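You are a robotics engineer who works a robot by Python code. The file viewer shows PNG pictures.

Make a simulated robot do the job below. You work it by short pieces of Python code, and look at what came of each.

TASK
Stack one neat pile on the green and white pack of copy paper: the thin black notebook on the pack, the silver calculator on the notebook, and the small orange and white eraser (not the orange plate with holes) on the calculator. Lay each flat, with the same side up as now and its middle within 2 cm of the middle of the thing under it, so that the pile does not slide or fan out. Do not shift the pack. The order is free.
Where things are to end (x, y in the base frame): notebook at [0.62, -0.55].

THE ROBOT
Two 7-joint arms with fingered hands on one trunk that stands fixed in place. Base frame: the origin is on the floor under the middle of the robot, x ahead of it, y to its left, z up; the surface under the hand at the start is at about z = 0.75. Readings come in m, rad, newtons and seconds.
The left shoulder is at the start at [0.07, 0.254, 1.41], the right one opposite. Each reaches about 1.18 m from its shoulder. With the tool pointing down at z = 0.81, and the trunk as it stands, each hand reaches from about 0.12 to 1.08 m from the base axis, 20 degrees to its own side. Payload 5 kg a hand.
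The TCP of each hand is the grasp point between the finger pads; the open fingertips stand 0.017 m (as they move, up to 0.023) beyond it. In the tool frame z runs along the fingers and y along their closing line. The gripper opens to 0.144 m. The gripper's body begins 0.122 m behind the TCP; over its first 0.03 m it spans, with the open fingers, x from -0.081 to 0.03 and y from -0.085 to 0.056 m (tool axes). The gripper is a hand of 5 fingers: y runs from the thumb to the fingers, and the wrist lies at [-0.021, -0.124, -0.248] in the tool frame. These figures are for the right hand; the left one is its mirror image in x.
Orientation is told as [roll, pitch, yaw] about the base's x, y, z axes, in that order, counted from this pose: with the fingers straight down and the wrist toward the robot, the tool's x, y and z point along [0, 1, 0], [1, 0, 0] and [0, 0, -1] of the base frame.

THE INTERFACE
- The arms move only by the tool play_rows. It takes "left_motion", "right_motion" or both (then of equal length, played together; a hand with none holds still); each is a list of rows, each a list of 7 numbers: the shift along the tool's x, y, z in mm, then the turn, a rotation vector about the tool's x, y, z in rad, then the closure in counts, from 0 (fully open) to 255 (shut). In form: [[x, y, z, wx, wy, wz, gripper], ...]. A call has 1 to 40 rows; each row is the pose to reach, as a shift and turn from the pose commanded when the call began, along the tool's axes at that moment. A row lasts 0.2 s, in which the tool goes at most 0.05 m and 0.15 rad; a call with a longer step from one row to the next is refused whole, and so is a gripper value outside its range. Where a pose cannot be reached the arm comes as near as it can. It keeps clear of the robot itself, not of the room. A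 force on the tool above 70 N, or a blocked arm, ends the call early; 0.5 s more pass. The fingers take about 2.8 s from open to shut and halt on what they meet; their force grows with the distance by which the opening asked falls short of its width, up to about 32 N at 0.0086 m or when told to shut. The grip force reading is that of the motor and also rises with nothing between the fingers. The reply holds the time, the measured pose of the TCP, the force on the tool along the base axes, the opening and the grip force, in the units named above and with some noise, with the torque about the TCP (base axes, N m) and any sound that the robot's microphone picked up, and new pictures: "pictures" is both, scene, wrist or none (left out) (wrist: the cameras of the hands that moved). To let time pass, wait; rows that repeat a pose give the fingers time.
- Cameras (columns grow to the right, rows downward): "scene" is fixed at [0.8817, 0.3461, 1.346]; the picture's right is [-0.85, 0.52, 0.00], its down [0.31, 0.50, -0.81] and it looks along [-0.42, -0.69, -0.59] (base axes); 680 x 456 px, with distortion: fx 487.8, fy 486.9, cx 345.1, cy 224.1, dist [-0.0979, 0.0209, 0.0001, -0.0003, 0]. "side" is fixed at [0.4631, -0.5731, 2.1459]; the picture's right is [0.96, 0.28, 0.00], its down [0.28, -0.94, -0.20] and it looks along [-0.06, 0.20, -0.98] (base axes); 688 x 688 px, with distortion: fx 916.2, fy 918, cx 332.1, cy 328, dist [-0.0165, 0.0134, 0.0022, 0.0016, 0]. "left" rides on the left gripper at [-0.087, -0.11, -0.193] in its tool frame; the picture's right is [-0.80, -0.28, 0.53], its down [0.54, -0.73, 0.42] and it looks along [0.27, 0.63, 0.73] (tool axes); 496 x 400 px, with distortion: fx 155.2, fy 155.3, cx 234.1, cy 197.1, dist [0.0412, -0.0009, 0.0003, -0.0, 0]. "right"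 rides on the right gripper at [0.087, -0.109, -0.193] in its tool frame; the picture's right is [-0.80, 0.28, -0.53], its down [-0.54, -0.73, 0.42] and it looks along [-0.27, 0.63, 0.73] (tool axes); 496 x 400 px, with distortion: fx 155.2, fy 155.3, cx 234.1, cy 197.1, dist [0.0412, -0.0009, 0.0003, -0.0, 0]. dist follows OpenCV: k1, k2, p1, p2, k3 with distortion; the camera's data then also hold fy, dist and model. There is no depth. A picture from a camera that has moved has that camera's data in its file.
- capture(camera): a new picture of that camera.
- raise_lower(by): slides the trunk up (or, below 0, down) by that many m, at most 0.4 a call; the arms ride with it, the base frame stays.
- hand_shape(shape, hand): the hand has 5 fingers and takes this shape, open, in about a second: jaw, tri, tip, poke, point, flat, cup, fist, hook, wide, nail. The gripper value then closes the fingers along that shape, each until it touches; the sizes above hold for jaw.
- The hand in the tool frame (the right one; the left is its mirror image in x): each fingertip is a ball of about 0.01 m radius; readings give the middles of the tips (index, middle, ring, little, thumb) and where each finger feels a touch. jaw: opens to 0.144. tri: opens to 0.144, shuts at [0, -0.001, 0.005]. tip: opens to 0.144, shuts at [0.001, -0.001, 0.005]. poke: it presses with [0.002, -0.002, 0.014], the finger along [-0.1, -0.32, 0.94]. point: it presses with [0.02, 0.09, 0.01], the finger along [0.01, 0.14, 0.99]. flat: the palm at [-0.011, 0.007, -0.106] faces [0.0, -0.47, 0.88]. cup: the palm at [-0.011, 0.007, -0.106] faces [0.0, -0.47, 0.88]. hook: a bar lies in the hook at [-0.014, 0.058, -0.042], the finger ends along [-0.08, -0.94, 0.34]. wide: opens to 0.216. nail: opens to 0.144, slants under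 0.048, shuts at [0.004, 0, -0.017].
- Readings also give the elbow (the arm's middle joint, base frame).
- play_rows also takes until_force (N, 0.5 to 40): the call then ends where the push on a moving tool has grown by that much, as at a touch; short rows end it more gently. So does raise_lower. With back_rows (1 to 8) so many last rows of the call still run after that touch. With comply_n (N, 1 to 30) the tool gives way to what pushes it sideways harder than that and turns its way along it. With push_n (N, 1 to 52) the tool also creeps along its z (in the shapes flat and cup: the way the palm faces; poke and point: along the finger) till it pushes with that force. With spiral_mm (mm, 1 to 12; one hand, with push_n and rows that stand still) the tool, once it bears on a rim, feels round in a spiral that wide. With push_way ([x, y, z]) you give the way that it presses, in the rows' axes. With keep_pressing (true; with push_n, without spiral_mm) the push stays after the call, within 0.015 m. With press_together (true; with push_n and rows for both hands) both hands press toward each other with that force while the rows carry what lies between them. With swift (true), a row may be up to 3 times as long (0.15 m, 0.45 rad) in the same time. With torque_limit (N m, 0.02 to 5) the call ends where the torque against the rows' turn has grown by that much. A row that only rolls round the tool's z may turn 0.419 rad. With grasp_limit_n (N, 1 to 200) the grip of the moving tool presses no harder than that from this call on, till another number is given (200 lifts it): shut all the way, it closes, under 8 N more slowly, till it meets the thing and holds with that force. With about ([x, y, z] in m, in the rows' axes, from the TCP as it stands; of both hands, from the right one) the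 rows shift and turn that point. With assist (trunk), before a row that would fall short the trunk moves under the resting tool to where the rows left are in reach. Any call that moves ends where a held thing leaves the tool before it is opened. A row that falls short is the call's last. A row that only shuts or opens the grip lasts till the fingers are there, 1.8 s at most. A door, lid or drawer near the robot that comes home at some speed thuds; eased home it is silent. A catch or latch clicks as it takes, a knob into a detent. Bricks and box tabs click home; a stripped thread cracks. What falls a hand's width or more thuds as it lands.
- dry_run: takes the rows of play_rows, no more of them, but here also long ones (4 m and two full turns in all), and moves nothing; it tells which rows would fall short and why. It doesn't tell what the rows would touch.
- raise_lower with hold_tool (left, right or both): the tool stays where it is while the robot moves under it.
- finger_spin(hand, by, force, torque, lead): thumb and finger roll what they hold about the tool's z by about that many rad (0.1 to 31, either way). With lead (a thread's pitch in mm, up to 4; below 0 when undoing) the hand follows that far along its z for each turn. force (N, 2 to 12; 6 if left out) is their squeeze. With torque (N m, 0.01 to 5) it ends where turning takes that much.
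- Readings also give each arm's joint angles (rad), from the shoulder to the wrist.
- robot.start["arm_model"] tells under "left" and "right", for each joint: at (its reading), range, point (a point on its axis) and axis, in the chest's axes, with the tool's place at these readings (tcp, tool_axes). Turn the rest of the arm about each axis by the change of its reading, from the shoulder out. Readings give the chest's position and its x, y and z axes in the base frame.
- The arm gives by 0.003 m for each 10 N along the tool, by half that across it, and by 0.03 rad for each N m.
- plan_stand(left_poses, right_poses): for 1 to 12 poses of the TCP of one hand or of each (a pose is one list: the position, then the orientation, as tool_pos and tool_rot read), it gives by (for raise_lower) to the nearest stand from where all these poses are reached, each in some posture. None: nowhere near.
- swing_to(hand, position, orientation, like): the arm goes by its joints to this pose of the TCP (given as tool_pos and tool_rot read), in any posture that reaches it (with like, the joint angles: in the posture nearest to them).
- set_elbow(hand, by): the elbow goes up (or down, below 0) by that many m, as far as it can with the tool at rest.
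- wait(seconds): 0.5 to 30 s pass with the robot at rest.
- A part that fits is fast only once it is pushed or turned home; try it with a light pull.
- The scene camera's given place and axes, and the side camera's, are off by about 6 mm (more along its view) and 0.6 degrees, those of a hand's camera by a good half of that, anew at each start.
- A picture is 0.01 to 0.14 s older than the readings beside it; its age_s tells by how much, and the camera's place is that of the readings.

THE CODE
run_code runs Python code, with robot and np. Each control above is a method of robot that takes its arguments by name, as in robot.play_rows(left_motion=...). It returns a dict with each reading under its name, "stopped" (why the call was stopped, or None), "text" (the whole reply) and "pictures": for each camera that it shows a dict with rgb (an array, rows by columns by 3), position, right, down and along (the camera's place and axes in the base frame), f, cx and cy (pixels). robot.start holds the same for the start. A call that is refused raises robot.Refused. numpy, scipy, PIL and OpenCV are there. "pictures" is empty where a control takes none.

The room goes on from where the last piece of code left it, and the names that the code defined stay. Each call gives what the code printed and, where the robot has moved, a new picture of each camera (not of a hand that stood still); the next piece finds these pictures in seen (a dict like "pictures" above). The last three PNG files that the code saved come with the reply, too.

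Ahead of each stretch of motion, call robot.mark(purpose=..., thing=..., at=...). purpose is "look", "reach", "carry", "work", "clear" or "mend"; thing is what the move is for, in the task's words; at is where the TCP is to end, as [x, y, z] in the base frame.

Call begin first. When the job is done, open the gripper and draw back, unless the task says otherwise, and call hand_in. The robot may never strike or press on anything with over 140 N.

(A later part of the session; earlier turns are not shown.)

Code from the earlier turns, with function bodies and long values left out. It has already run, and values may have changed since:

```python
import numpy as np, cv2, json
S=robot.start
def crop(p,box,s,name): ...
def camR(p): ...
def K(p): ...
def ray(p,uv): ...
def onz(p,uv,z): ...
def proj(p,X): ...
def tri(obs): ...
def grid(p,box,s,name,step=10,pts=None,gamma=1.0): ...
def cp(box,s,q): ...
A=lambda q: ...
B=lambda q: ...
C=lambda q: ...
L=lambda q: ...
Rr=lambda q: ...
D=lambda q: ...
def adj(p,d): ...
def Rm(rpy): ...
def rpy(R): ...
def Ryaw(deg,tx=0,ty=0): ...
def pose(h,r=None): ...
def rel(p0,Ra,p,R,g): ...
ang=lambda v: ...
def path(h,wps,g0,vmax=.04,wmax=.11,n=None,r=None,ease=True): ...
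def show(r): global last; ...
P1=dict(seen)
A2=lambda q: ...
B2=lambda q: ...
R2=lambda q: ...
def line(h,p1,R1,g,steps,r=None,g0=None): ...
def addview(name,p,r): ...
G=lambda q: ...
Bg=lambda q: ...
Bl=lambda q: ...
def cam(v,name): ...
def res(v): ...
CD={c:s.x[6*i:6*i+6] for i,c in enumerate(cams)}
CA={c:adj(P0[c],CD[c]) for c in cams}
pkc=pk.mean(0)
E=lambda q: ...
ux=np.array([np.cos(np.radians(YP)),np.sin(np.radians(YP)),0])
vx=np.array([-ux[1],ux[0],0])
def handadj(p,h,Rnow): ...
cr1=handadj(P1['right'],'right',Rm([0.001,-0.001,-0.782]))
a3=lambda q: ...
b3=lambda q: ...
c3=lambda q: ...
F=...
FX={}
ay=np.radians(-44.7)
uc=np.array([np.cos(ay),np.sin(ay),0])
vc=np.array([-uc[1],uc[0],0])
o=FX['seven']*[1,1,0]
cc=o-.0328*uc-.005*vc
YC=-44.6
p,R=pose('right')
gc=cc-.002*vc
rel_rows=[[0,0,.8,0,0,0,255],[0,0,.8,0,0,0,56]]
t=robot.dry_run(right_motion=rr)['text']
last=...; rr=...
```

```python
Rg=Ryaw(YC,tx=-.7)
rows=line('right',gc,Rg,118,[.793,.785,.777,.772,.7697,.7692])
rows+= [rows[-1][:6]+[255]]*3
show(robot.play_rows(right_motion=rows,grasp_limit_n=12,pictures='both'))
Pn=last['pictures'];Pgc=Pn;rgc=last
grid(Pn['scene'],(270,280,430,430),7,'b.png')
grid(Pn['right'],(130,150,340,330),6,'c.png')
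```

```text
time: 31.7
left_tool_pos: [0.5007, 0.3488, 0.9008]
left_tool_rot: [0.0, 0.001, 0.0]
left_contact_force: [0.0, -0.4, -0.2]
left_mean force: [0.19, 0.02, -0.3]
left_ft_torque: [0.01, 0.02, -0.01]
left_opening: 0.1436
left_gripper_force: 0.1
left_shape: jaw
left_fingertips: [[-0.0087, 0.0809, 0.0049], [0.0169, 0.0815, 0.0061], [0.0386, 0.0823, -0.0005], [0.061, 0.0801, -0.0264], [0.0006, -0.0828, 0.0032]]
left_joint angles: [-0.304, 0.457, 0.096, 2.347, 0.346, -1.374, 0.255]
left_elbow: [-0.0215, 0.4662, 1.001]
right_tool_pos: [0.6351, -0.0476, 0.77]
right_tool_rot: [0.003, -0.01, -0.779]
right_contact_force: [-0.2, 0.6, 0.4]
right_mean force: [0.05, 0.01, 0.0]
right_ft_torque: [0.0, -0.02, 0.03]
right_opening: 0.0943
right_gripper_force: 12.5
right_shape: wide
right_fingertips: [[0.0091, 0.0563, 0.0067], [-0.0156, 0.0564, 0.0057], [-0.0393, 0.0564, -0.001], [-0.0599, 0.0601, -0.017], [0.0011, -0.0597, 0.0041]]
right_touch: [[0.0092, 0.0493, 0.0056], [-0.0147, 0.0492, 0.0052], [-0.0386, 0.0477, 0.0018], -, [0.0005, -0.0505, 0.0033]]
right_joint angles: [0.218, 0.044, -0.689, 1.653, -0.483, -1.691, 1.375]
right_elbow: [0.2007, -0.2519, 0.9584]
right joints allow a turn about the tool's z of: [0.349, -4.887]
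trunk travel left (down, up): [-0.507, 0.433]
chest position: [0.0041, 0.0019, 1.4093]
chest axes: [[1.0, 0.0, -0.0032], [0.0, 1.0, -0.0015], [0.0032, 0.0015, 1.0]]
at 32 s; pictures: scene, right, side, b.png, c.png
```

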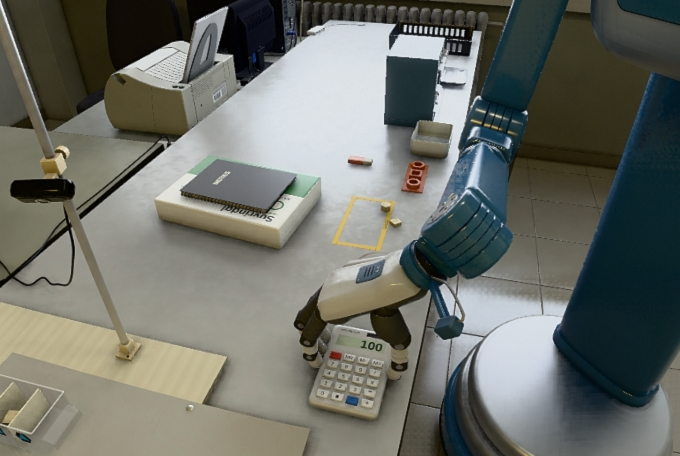

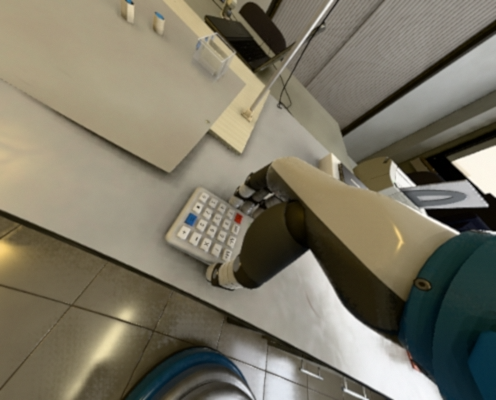

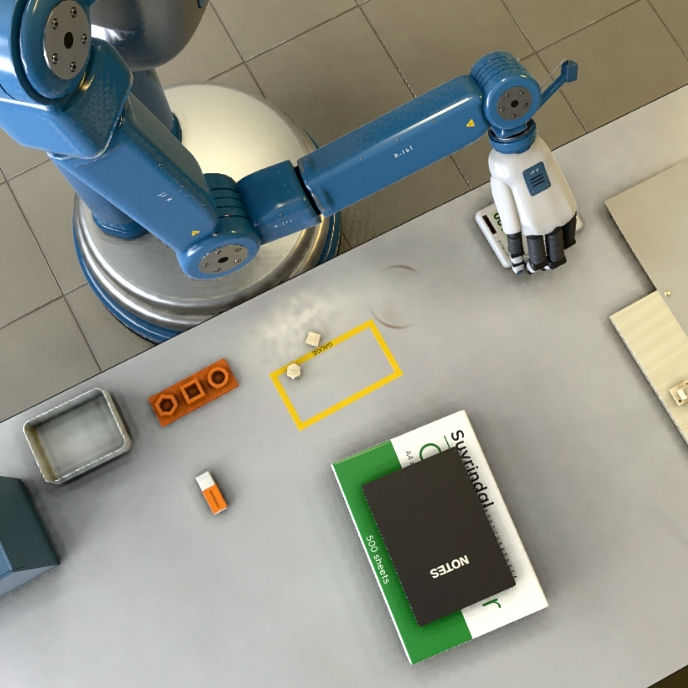

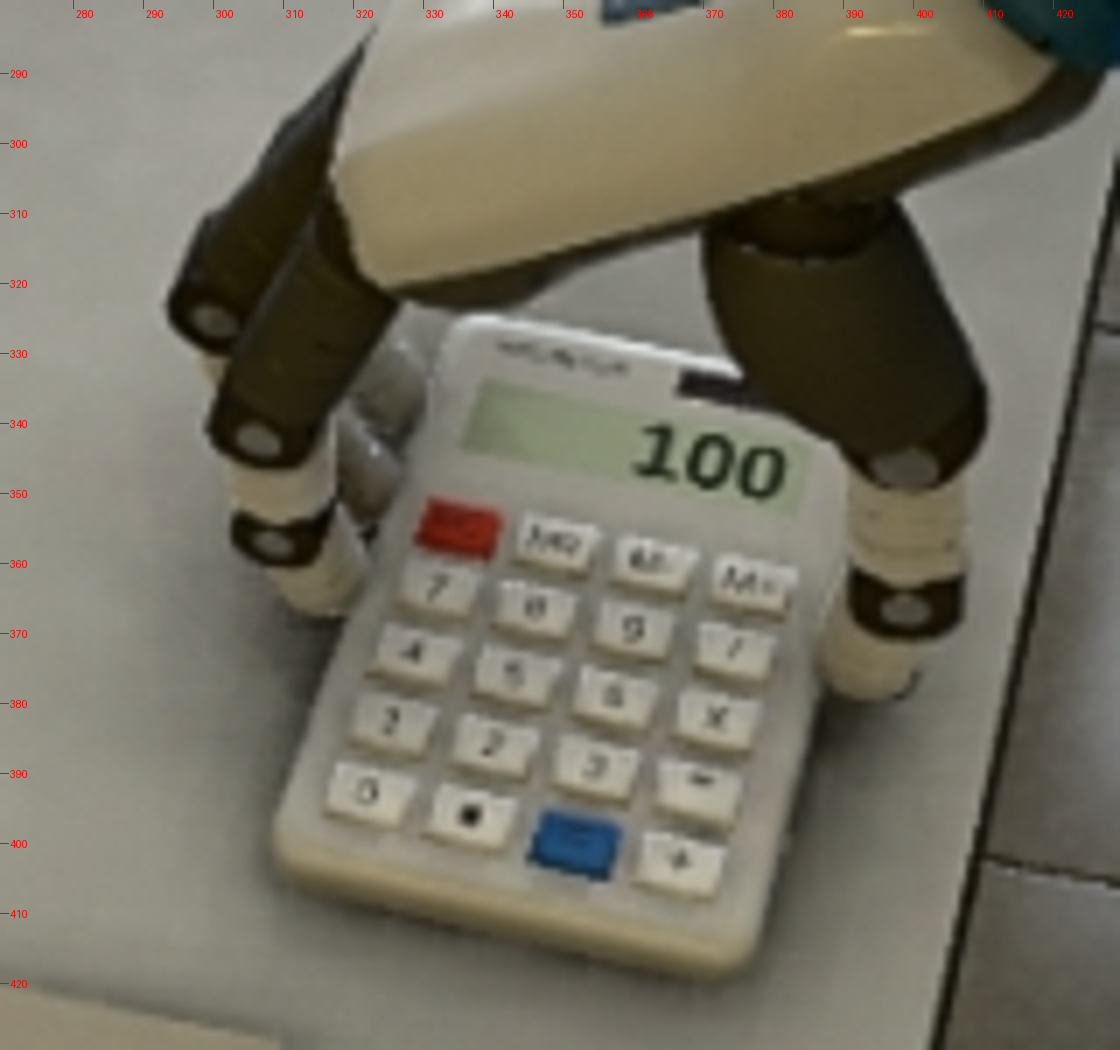

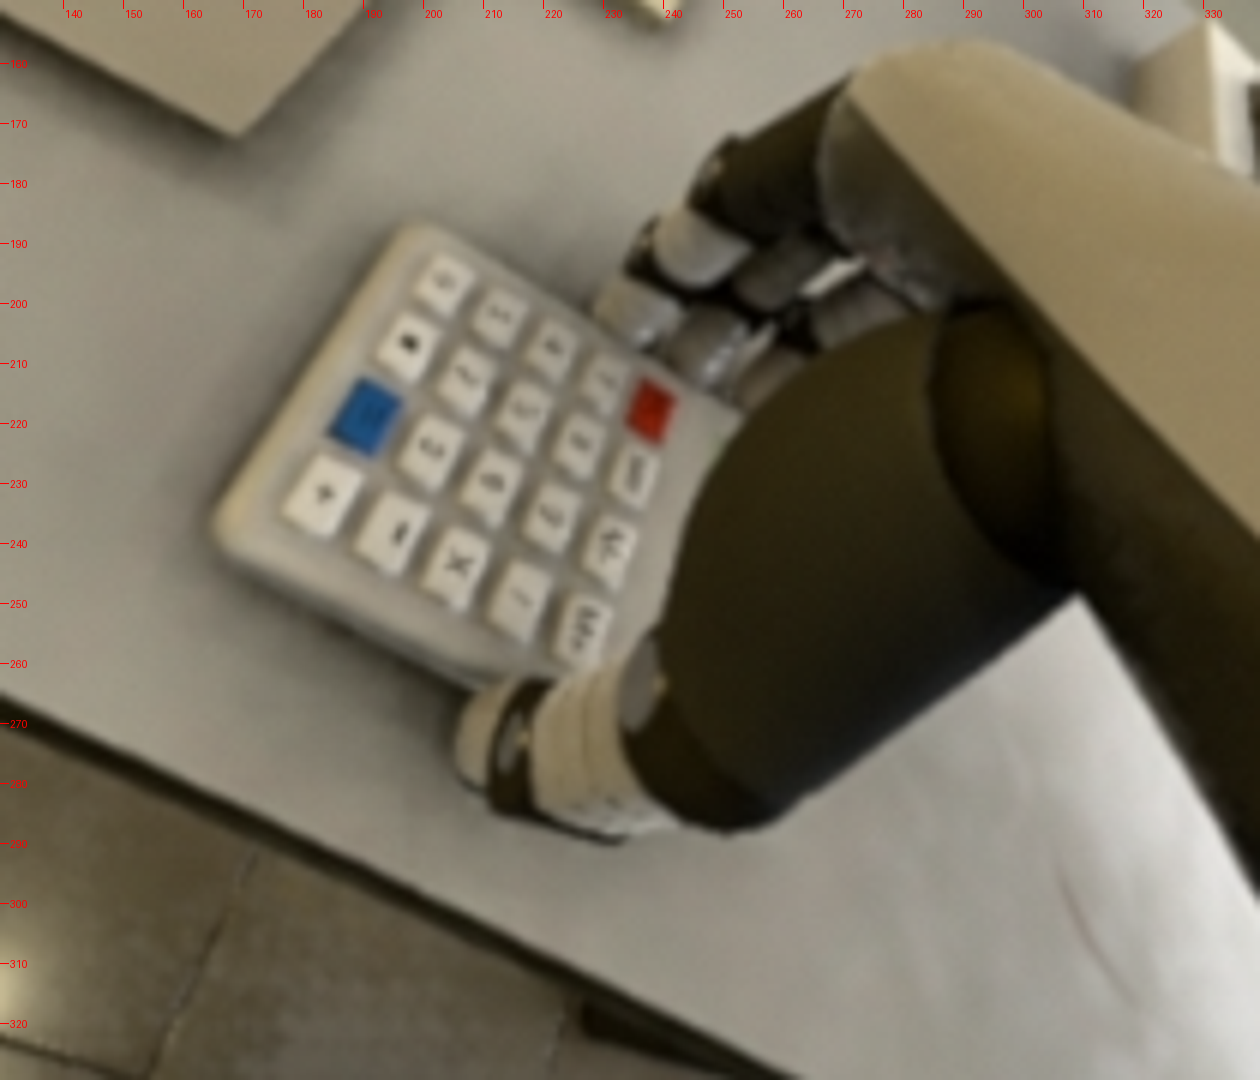

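```python
robot.mark(purpose='carry',thing='silver calculator',at=[.621,-.554,.833])
rows=[[0,0,-z,0,0,0,255] for z in (2,6,13,23,33,40,43)]
show(robot.play_rows(right_motion=rows,pictures='both'))
Pn=last['pictures']
grid(seen['side'],(320,400,560,680),4,'a.png',gamma=.8)
grid(Pn['scene'],(270,250,430,430),6,'b.png')
grid(Pn['right'],(130,150,340,330),6,'c.png')
```

```text
time: 33.4
left_tool_pos: [0.5007, 0.3487, 0.9008]
left_tool_rot: [0.0, 0.001, 0.0]
left_contact_force: [0.0, -0.2, 0.4]
left_ft_torque: [0.01, 0.0, 0.0]
left_opening: 0.1436
left_gripper_force: 0.2
left_shape: jaw
left_fingertips: [[-0.0087, 0.0809, 0.0049], [0.0169, 0.0815, 0.0061], [0.0386, 0.0823, -0.0005], [0.061, 0.0801, -0.0264], [0.0006, -0.0828, 0.0032]]
left_joint angles: [-0.304, 0.457, 0.096, 2.347, 0.346, -1.374, 0.255]
left_elbow: [-0.0215, 0.4662, 1.001]
right_tool_pos: [0.6357, -0.05, 0.8123]
right_tool_rot: [0.003, -0.01, -0.779]
right_contact_force: [0.5, 0.7, -1.7]
right_ft_torque: [-0.02, 0.02, -0.02]
right_opening: 0.0942
right_gripper_force: 11.9
right_shape: wide
right_fingertips: [[0.0086, 0.0554, 0.0059], [-0.0164, 0.0571, 0.0056], [-0.0393, 0.0564, -0.001], [-0.0599, 0.0601, -0.017], [0.0011, -0.0597, 0.0041]]
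right_touch: [[0.0092, 0.0492, 0.006], [-0.0149, 0.0474, 0.0058], [-0.0395, 0.048, 0.002], -, [-0.0003, -0.051, 0.0041]]
right_joint angles: [0.232, 0.037, -0.677, 1.733, -0.487, -1.768, 1.319]
right_elbow: [0.2048, -0.2472, 0.9608]
right joints allow a turn about the tool's z of: [0.349, -4.887]
trunk travel left (down, up): [-0.507, 0.433]
chest position: [0.0041, 0.0019, 1.4093]
chest axes: [[1.0, 0.0, -0.0032], [0.0, 1.0, -0.0015], [0.0032, 0.0015, 1.0]]
at 33 s; pictures: scene, right, side, a.png, b.png, c.png
```

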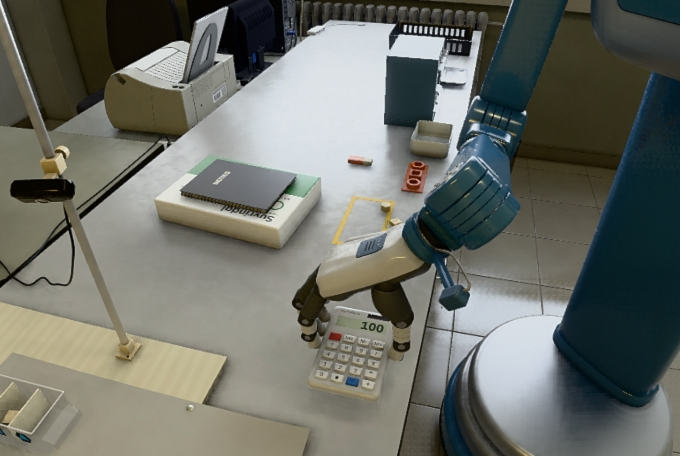

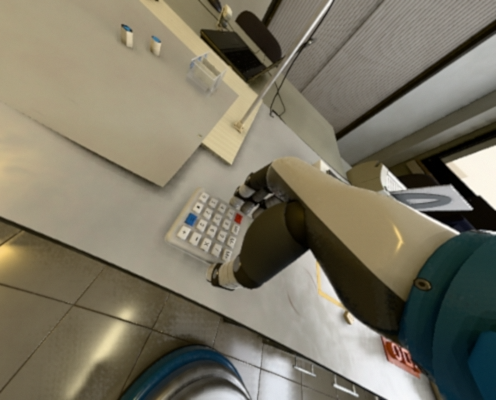

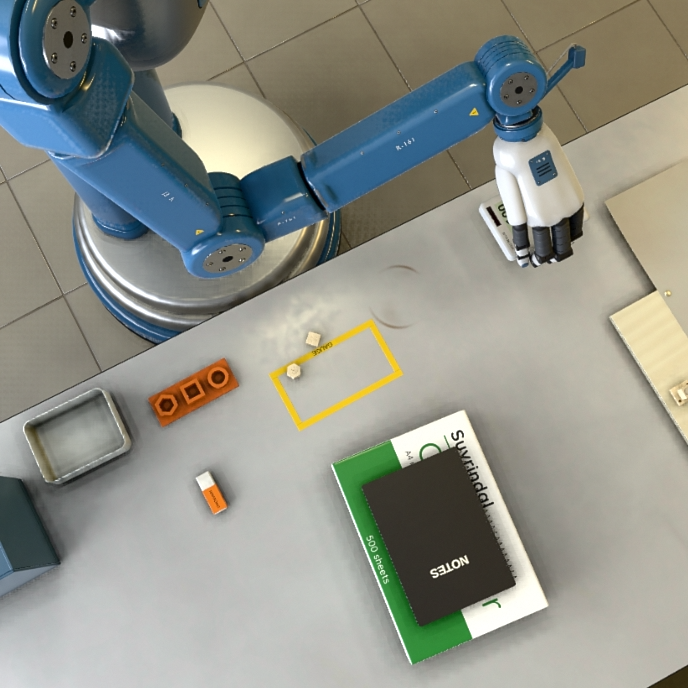

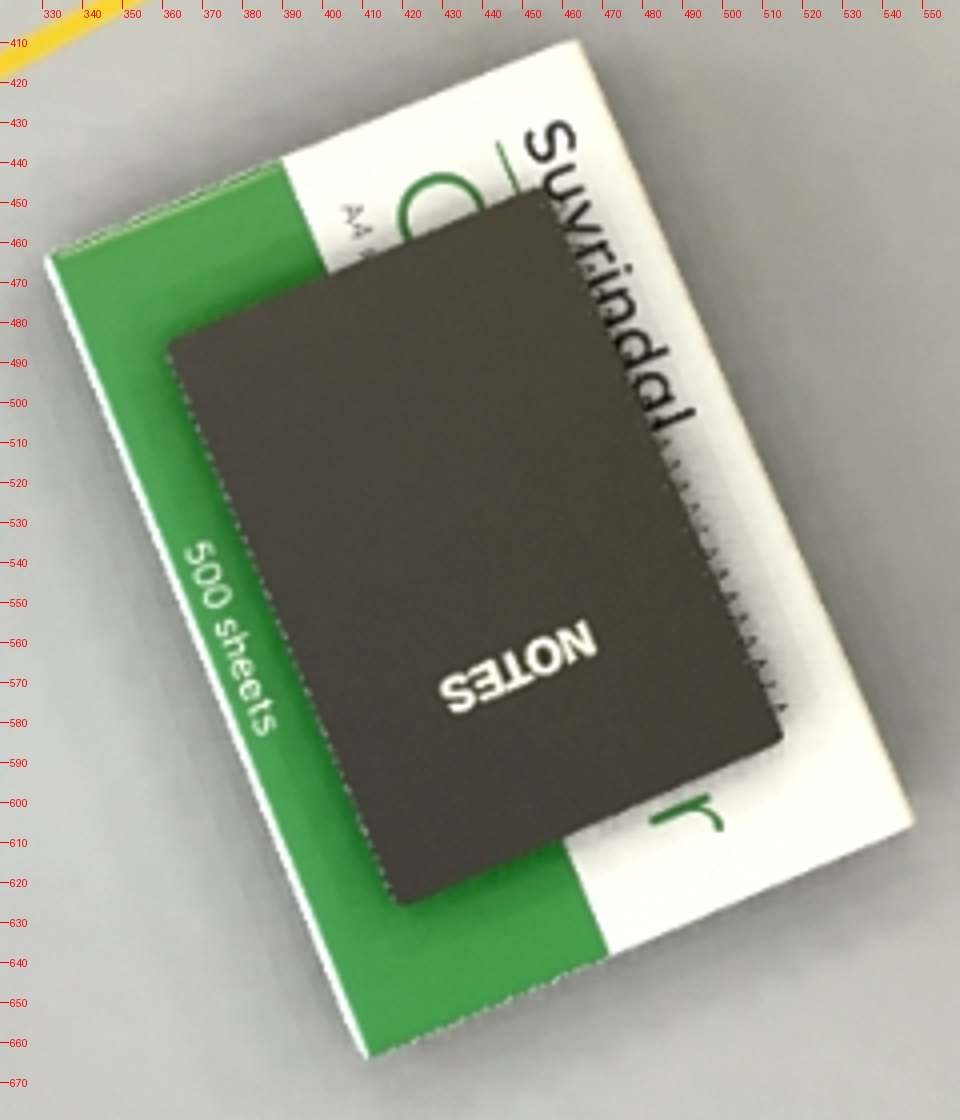

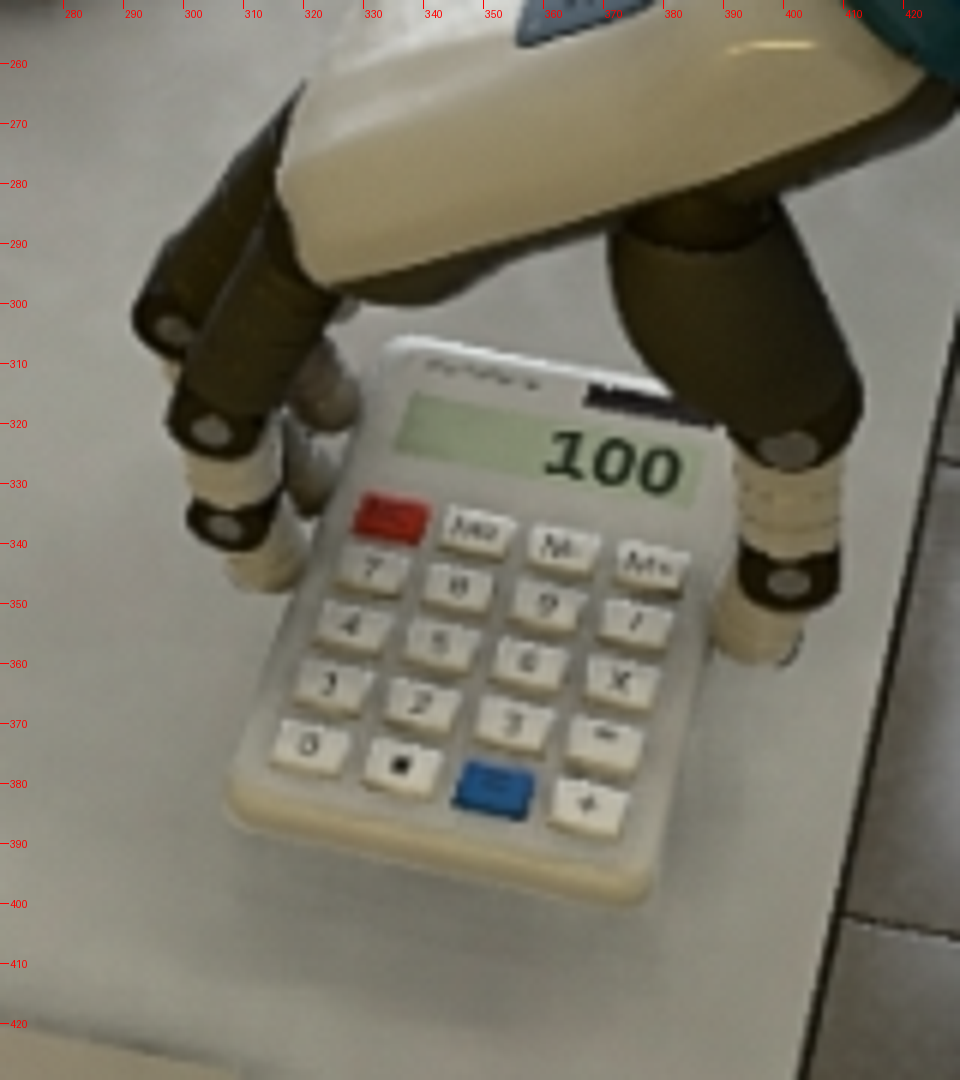

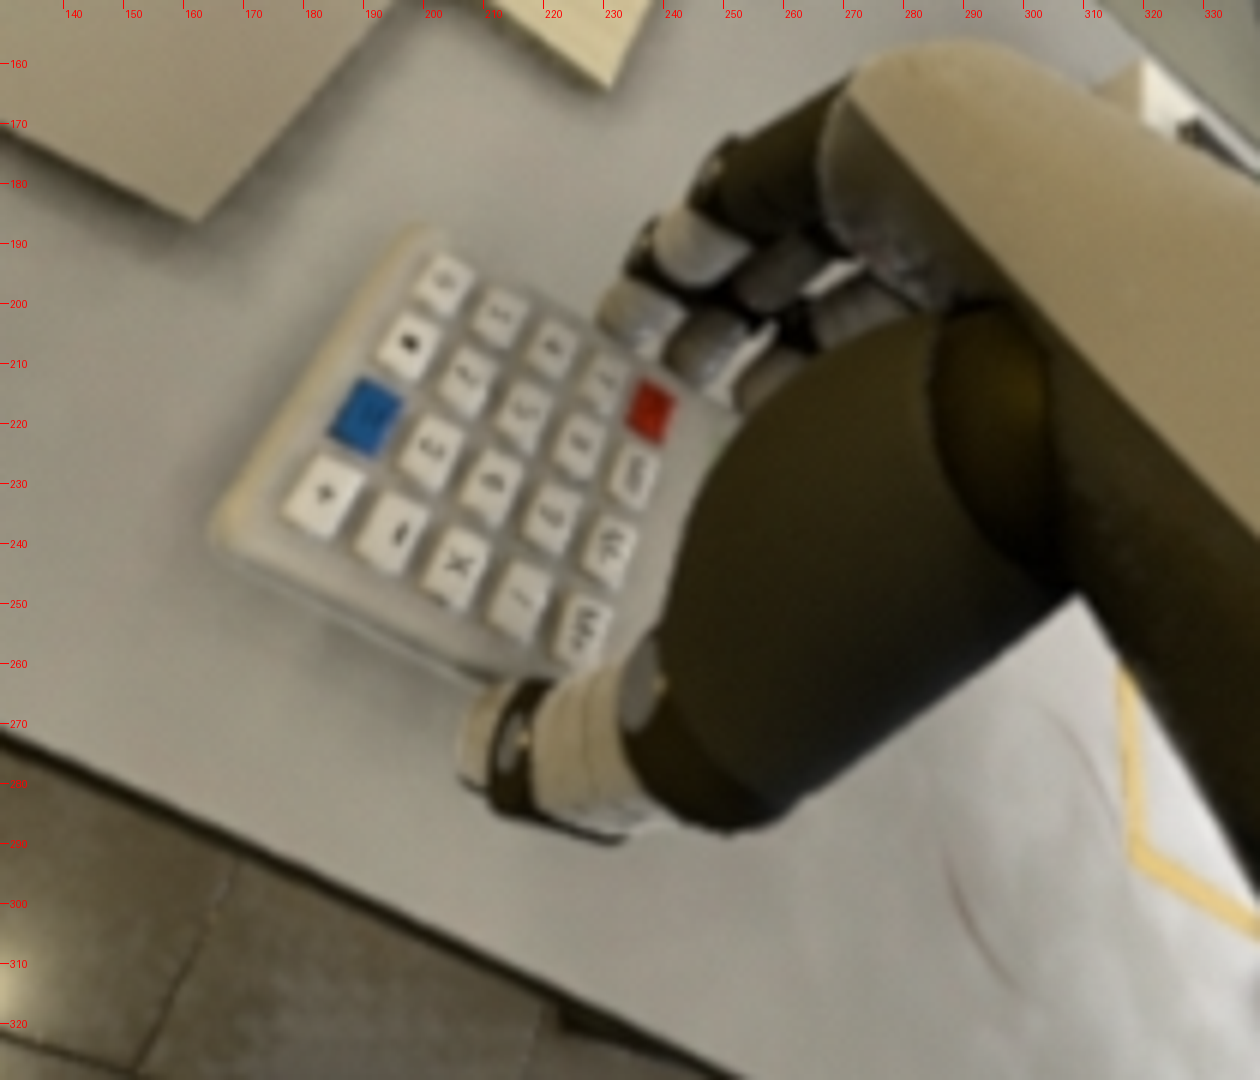

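```python
a4=lambda q:cp((320,400),4,q)
nq=np.array([onz(CA['side'],a4(q),.8128) for q in [(164,345),(547,183),(786,740),(399,909)]])
nc=nq.mean(0);print('notebook',nc,nc-pkc,ang(nq[1]+nq[2]-nq[0]-nq[3]),ang(nq[2]+nq[3]-nq[0]-nq[1]))
YN=38.5
mid=nc+.001*ux
tgt=mid-Ryaw(YN)@np.array([.0028,-.0005,0])
Rp=Ryaw(YN,tx=-.55)
rr=path('right',[([.636,-.15,.853],Ryaw(-34,tx=-.55),255),([.628,-.36,.866],Ryaw(5,tx=-.55),255),([tgt[0]+.001,tgt[1]+.035,.858],Ryaw(YN-6,tx=-.55),255),([tgt[0],tgt[1],.844],Rp,255)],255,vmax=.03,wmax=.095)
t=robot.dry_run(right_motion=rr)['text'];print(len(rr),tgt,t)
if 'fall short' not in t:
    robot.mark(purpose='carry',thing='silver calculator',at=[tgt[0],tgt[1],.8325])
    show(robot.play_rows(right_motion=rr,pictures='both'))
    Pn=last['pictures']
    grid(Pn['scene'],(140,100,340,260),6,'b.png',gamma=.8)
    grid(Pn['right'],(100,130,340,340),5,'c.png')
```

```text
notebook [ 0.6177 -0.5543  0.8128] [-0.0017 -0.002   0.0112] 38.914989628088534 -51.27378639333177
22 [ 0.6206 -0.5555  0.8128] every row is in reach
right fingertips at the last pose, as now bent (base frame): [[0.66, -0.512, 0.839], [0.677, -0.53, 0.839], [0.69, -0.549, 0.845], [0.706, -0.563, 0.862], [0.575, -0.59, 0.839]]
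time: 39.0
left_tool_pos: [0.5009, 0.3484, 0.9009]
left_tool_rot: [0.002, 0.001, 0.0]
left_contact_force: [0.0, -0.3, 0.2]
left_ft_torque: [0.0, 0.0, 0.02]
left_opening: 0.1436
left_gripper_force: 0.1
left_shape: jaw
left_fingertips: [[-0.0087, 0.0809, 0.0049], [0.0169, 0.0815, 0.0061], [0.0386, 0.0823, -0.0005], [0.061, 0.0801, -0.0264], [0.0006, -0.0828, 0.0032]]
left_joint angles: [-0.304, 0.457, 0.098, 2.346, 0.347, -1.374, 0.253]
left_elbow: [-0.0215, 0.4662, 1.001]
right_tool_pos: [0.621, -0.5536, 0.845]
right_tool_rot: [0.0, -0.006, 0.673]
right_contact_force: [0.6, 0.2, -1.4]
right_ft_torque: [-0.03, 0.04, -0.04]
right_opening: 0.0943
right_gripper_force: 12.0
right_shape: wide
right_fingertips: [[0.0086, 0.0554, 0.0059], [-0.0155, 0.0559, 0.0059], [-0.0393, 0.0564, -0.001], [-0.0599, 0.0601, -0.017], [0.0007, -0.059, 0.004]]
right_touch: [[0.0091, 0.0488, 0.0063], [-0.0165, 0.0477, 0.0062], [-0.039, 0.0489, 0.0033], -, [-0.0001, -0.0504, 0.0038]]
right_joint angles: [0.068, 1.15, -0.339, 1.576, 1.576, -0.796, -0.752]
right_elbow: [0.1211, -0.676, 1.2093]
right joints allow a turn about the tool's z of: [2.443, -2.618]
trunk travel left (down, up): [-0.507, 0.433]
chest position: [0.0048, -0.0019, 1.4095]
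chest axes: [[1.0, 0.0, -0.003], [0.0, 1.0, 0.0013], [0.003, -0.0013, 1.0]]
at 39 s; pictures: scene, right, side, b.png, c.png
```

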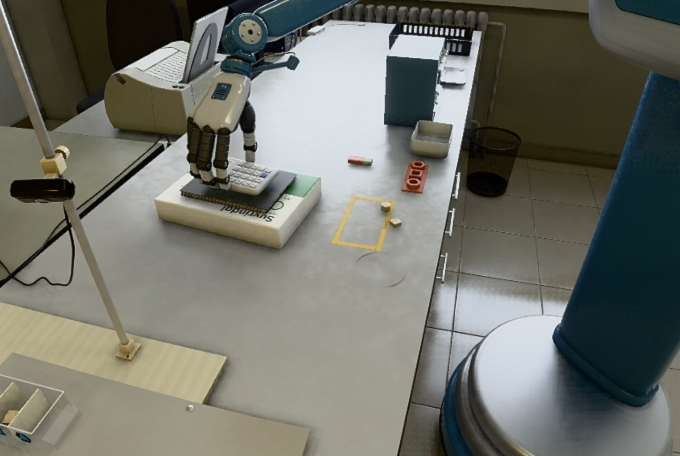

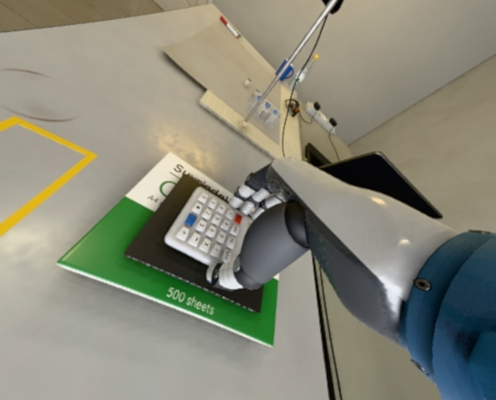

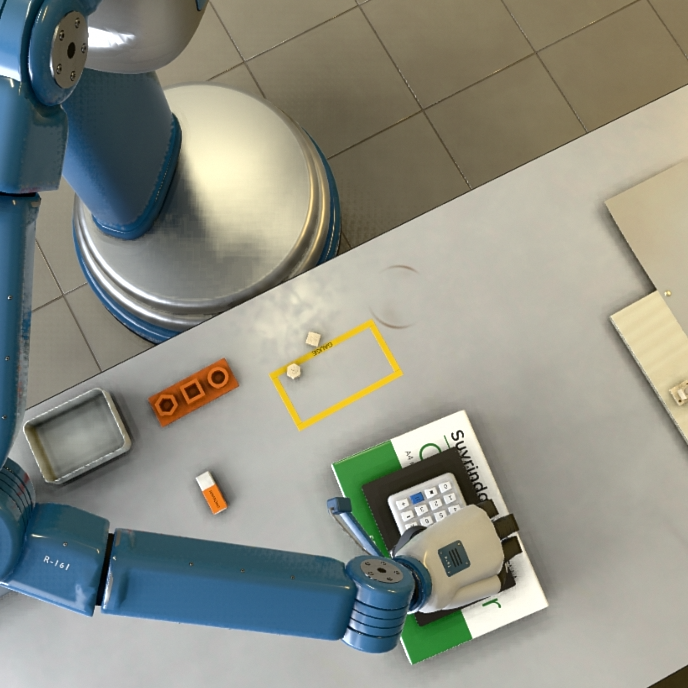

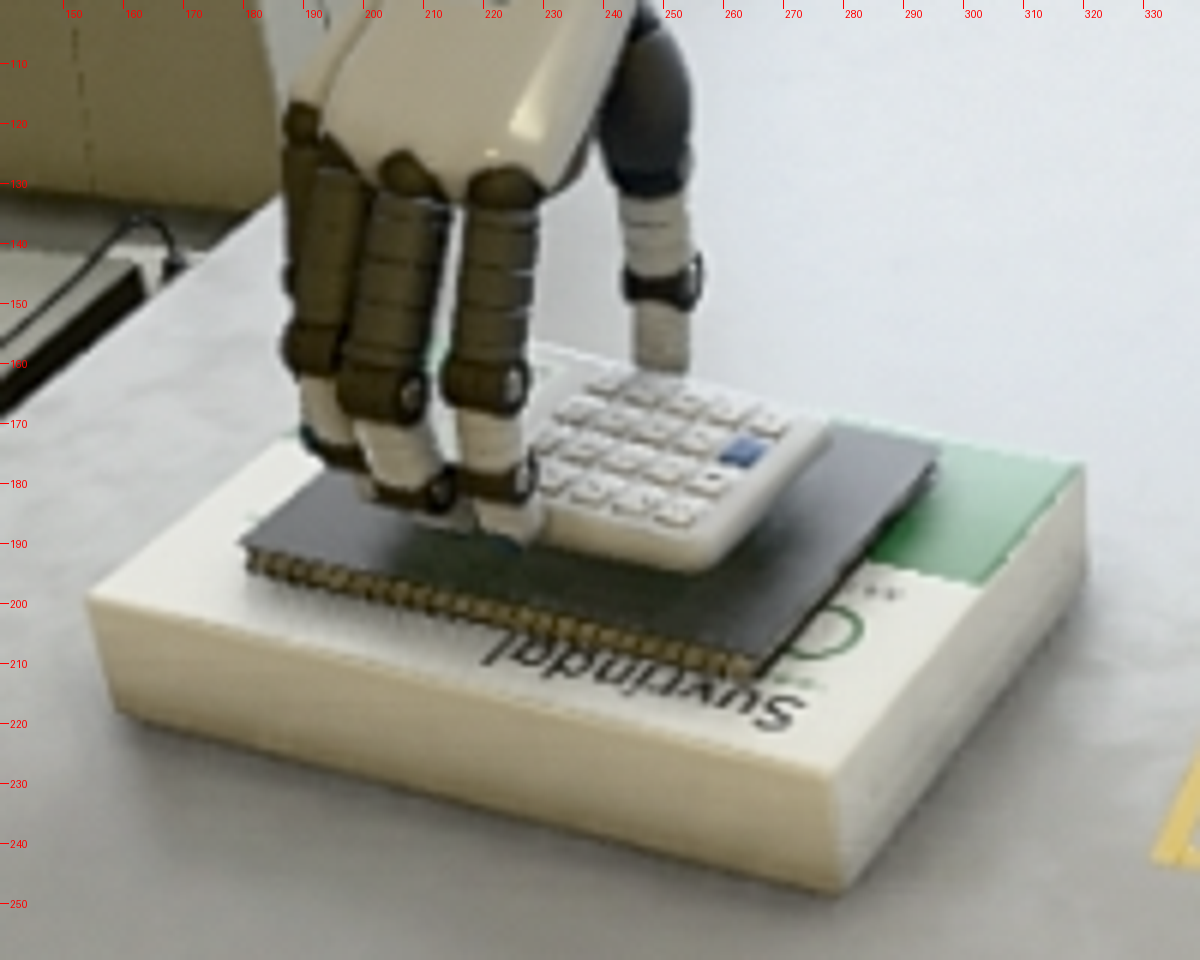

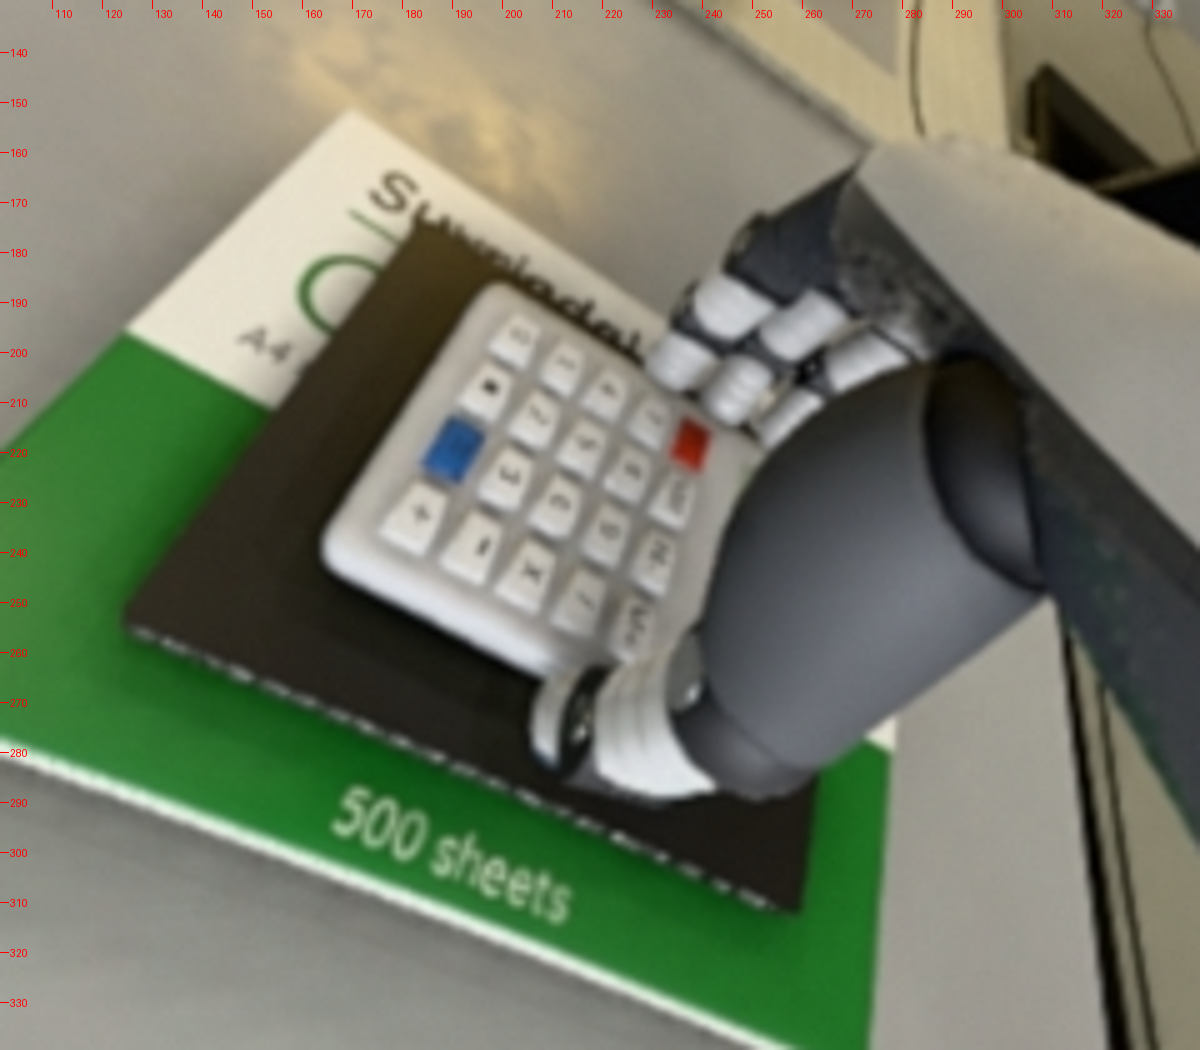

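```python
def blob(p,box,fn):
    a=p['rgb'][box[1]:box[3],box[0]:box[2]].astype(float);m=fn(a[...,0],a[...,1],a[...,2])
    ys,xs=np.nonzero(m);return (xs.mean()+box[0],ys.mean()+box[1]),m.sum()
isblue=lambda r,g,b:(b-r>45)
p,R=pose('right');crn=handadj(Pn['right'],'right',R)
q1=blob(seen['side'],(405,488,430,508),isblue);q2=blob(Pn['right'],(180,208,202,230),isblue);q3=blob(Pn['scene'],(255,168,272,182),lambda r,g,b:(b-r>25))
print(q1,q2,q3)
Xb,e=tri([(CA['side'],q1[0]),(crn,q2[0]),(CA['scene'],q3[0])]);print(Xb,e)
# blue key lies at u=-0.0105, v=+0.0565 from the calculator's middle
print('calc middle',Xb+.0105*ux-.0565*vx,'notebook',nc)
grid(seen['side'],(185,462,240,522),14,'a.png')
grid(seen['scene'],(335,145,385,175),16,'b.png')
grid(seen['scene'],(370,15,480,165),6,'c.png')
```

```text
((np.float64(416.1981132075472), np.float64(497.8301886792453)), np.int64(106)) ((np.float64(190.0909090909091), np.float64(219.73863636363637)), np.int64(88)) ((np.float64(263.84615384615387), np.float64(174.65384615384616)), np.int64(26))
[ 0.5728 -0.5155  0.8377] [array([-0.1,  0.4]), array([-0.4, -0.4]), array([-0.2, -0. ])]
calc middle [ 0.6162 -0.5532  0.8377] notebook [ 0.6177 -0.5543  0.8128]
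at 39 s; pictures: a.png, b.png, c.png
```

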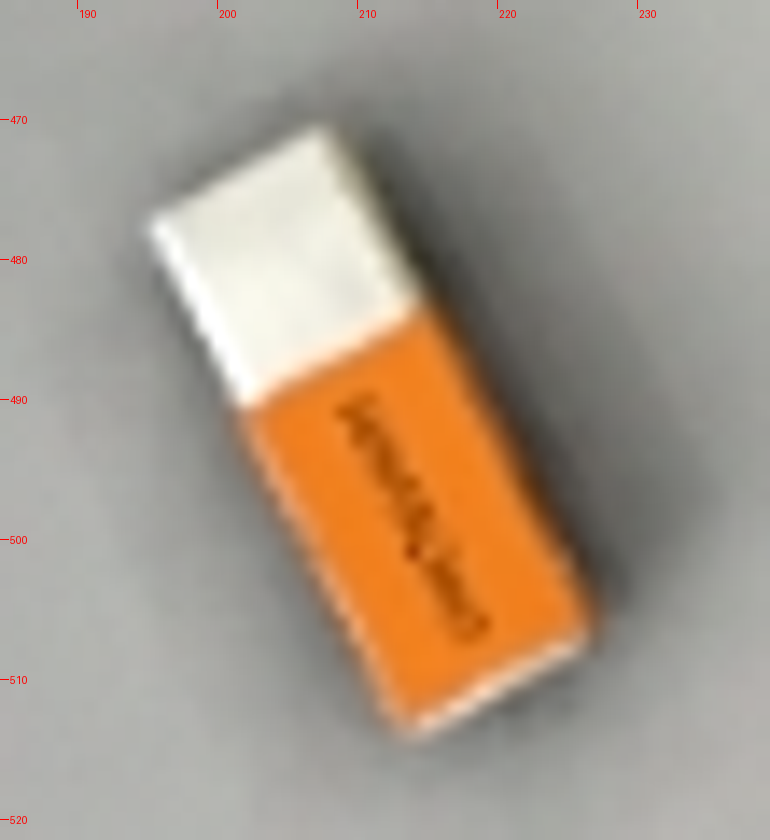

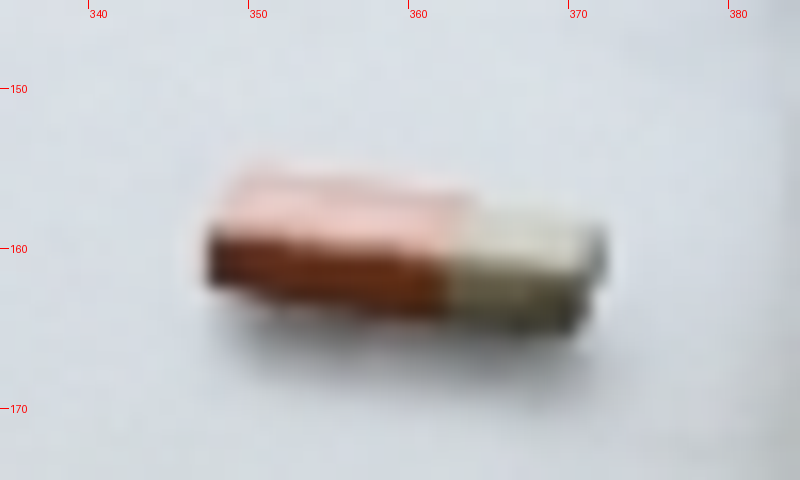

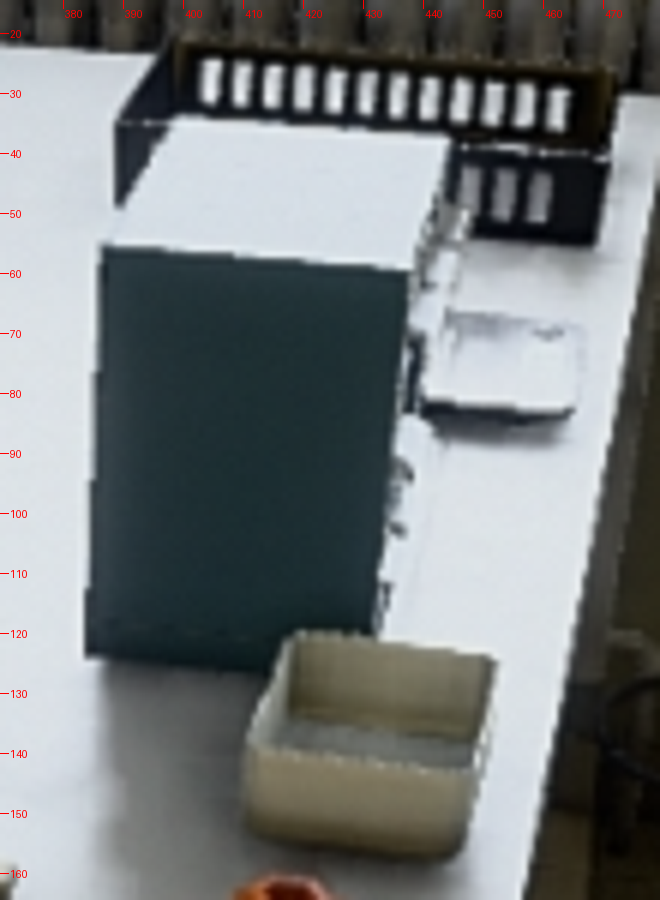

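```python
p,R=pose('right')
zs=[.842,.839,.8365]+list(np.arange(.835,.826,-.0012))
show(robot.play_rows(right_motion=line('right',p+[.0015,-.001,0],Ryaw(np.degrees(.673)+.2,tx=-.55),255,zs),until_force=3,pictures='both'))
Pn=last['pictures']
grid(Pn['scene'],(140,100,340,260),6,'b.png',gamma=.8)
a5=lambda q:cp((185,462),14,q);b5=lambda q:cp((335,145),16,q);c5=lambda q:cp((370,15),6,q)
eq=np.array([onz(CA['side'],a5(q),.762) for q in [(147,222),(330,122),(600,635),(408,744)]])
ec=eq.mean(0);print('eraser',ec,ang(eq[2]+eq[3]-eq[0]-eq[1]),ang(eq[1]+eq[2]-eq[0]-eq[3]),[np.linalg.norm(eq[i]-eq[i-1]) for i in range(4)])
print(tri([(CA['side'],a5((428,300))),(CA['scene'],b5((447,255)))]),onz(CA['scene'],b5((445,322)),.7505))
b=onz(CA['scene'],c5((85,657)),.7505);print('cabinet foot',b,onz(CA['side'],(62,565),.7505))
for z in(.95,.98,1.0,1.02): print(z,onz(CA['scene'],c5((102,245)),z),onz(CA['scene'],c5((412,270)),z))
```

```text
time: 40.6
left_tool_pos: [0.501, 0.3482, 0.9009]
left_tool_rot: [0.002, 0.001, 0.0]
left_contact_force: [0.5, -0.6, 0.1]
left_ft_torque: [-0.01, 0.02, 0.0]
left_opening: 0.1436
left_gripper_force: 0.1
left_shape: jaw
left_fingertips: [[-0.0087, 0.0809, 0.0049], [0.0169, 0.0815, 0.0061], [0.0386, 0.0823, -0.0005], [0.061, 0.0801, -0.0264], [0.0006, -0.0828, 0.0032]]
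left_joint angles: [-0.304, 0.457, 0.098, 2.346, 0.347, -1.374, 0.253]
left_elbow: [-0.0215, 0.4662, 1.001]
right_tool_pos: [0.6227, -0.5545, 0.835]
right_tool_rot: [-0.002, -0.012, 0.677]
right_contact_force: [0.8, -0.1, 0.1]
right_ft_torque: [-0.06, 0.02, 0.03]
right_opening: 0.0943
right_gripper_force: 11.9
right_shape: wide
right_fingertips: [[0.0083, 0.0565, 0.0062], [-0.0151, 0.0553, 0.0047], [-0.0375, 0.0564, -0.0002], [-0.0599, 0.0601, -0.017], [0.0007, -0.059, 0.004]]
right_touch: [[0.0083, 0.0474, 0.0065], [-0.015, 0.0474, 0.005], [-0.0386, 0.0475, 0.0033], -, [0.0005, -0.0523, 0.0037]]
right_joint angles: [0.072, 1.133, -0.34, 1.555, 1.583, -0.798, -0.782]
right_elbow: [0.1191, -0.6729, 1.203]
right joints allow a turn about the tool's z of: [4.712, -2.443]
trunk travel left (down, up): [-0.507, 0.433]
chest position: [0.0048, -0.0019, 1.4095]
chest axes: [[1.0, 0.0, -0.003], [0.0, 1.0, 0.0013], [0.003, -0.0013, 1.0]]
stopped in row 6 (right hand): the force on the tool changed by as much as was asked; the commanded pose now lies on the row's line, as far along as the tool got
eraser [ 0.2844 -0.5898  0.762 ] -44.839208377241 45.44296276971642 [np.float64(0.06168056883384962), np.float64(0.021926145031456443), np.float64(0.06140203170565369), np.float64(0.023016195548033323)]
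(array([ 0.2862, -0.5752,  0.7636]), [array([-0., -0.]), array([-0., -0.])]) [ 0.2851 -0.5768  0.7505]
cabinet foot [ 0.0977 -0.754   0.7505] [ 0.1039 -0.7529  0.7505]
0.95 [ 0.0873 -0.7697  0.95  ] [-0.0145 -0.6691  0.95  ]
0.98 [ 0.1457 -0.6879  0.98  ] [ 0.0514 -0.5948  0.98  ]
1.0 [ 0.1846 -0.6334  1.    ] [ 0.0953 -0.5452  1.    ]
1.02 [ 0.2235 -0.5789  1.02  ] [ 0.1392 -0.4956  1.02  ]
at 41 s; pictures: scene, right, side, b.png
```

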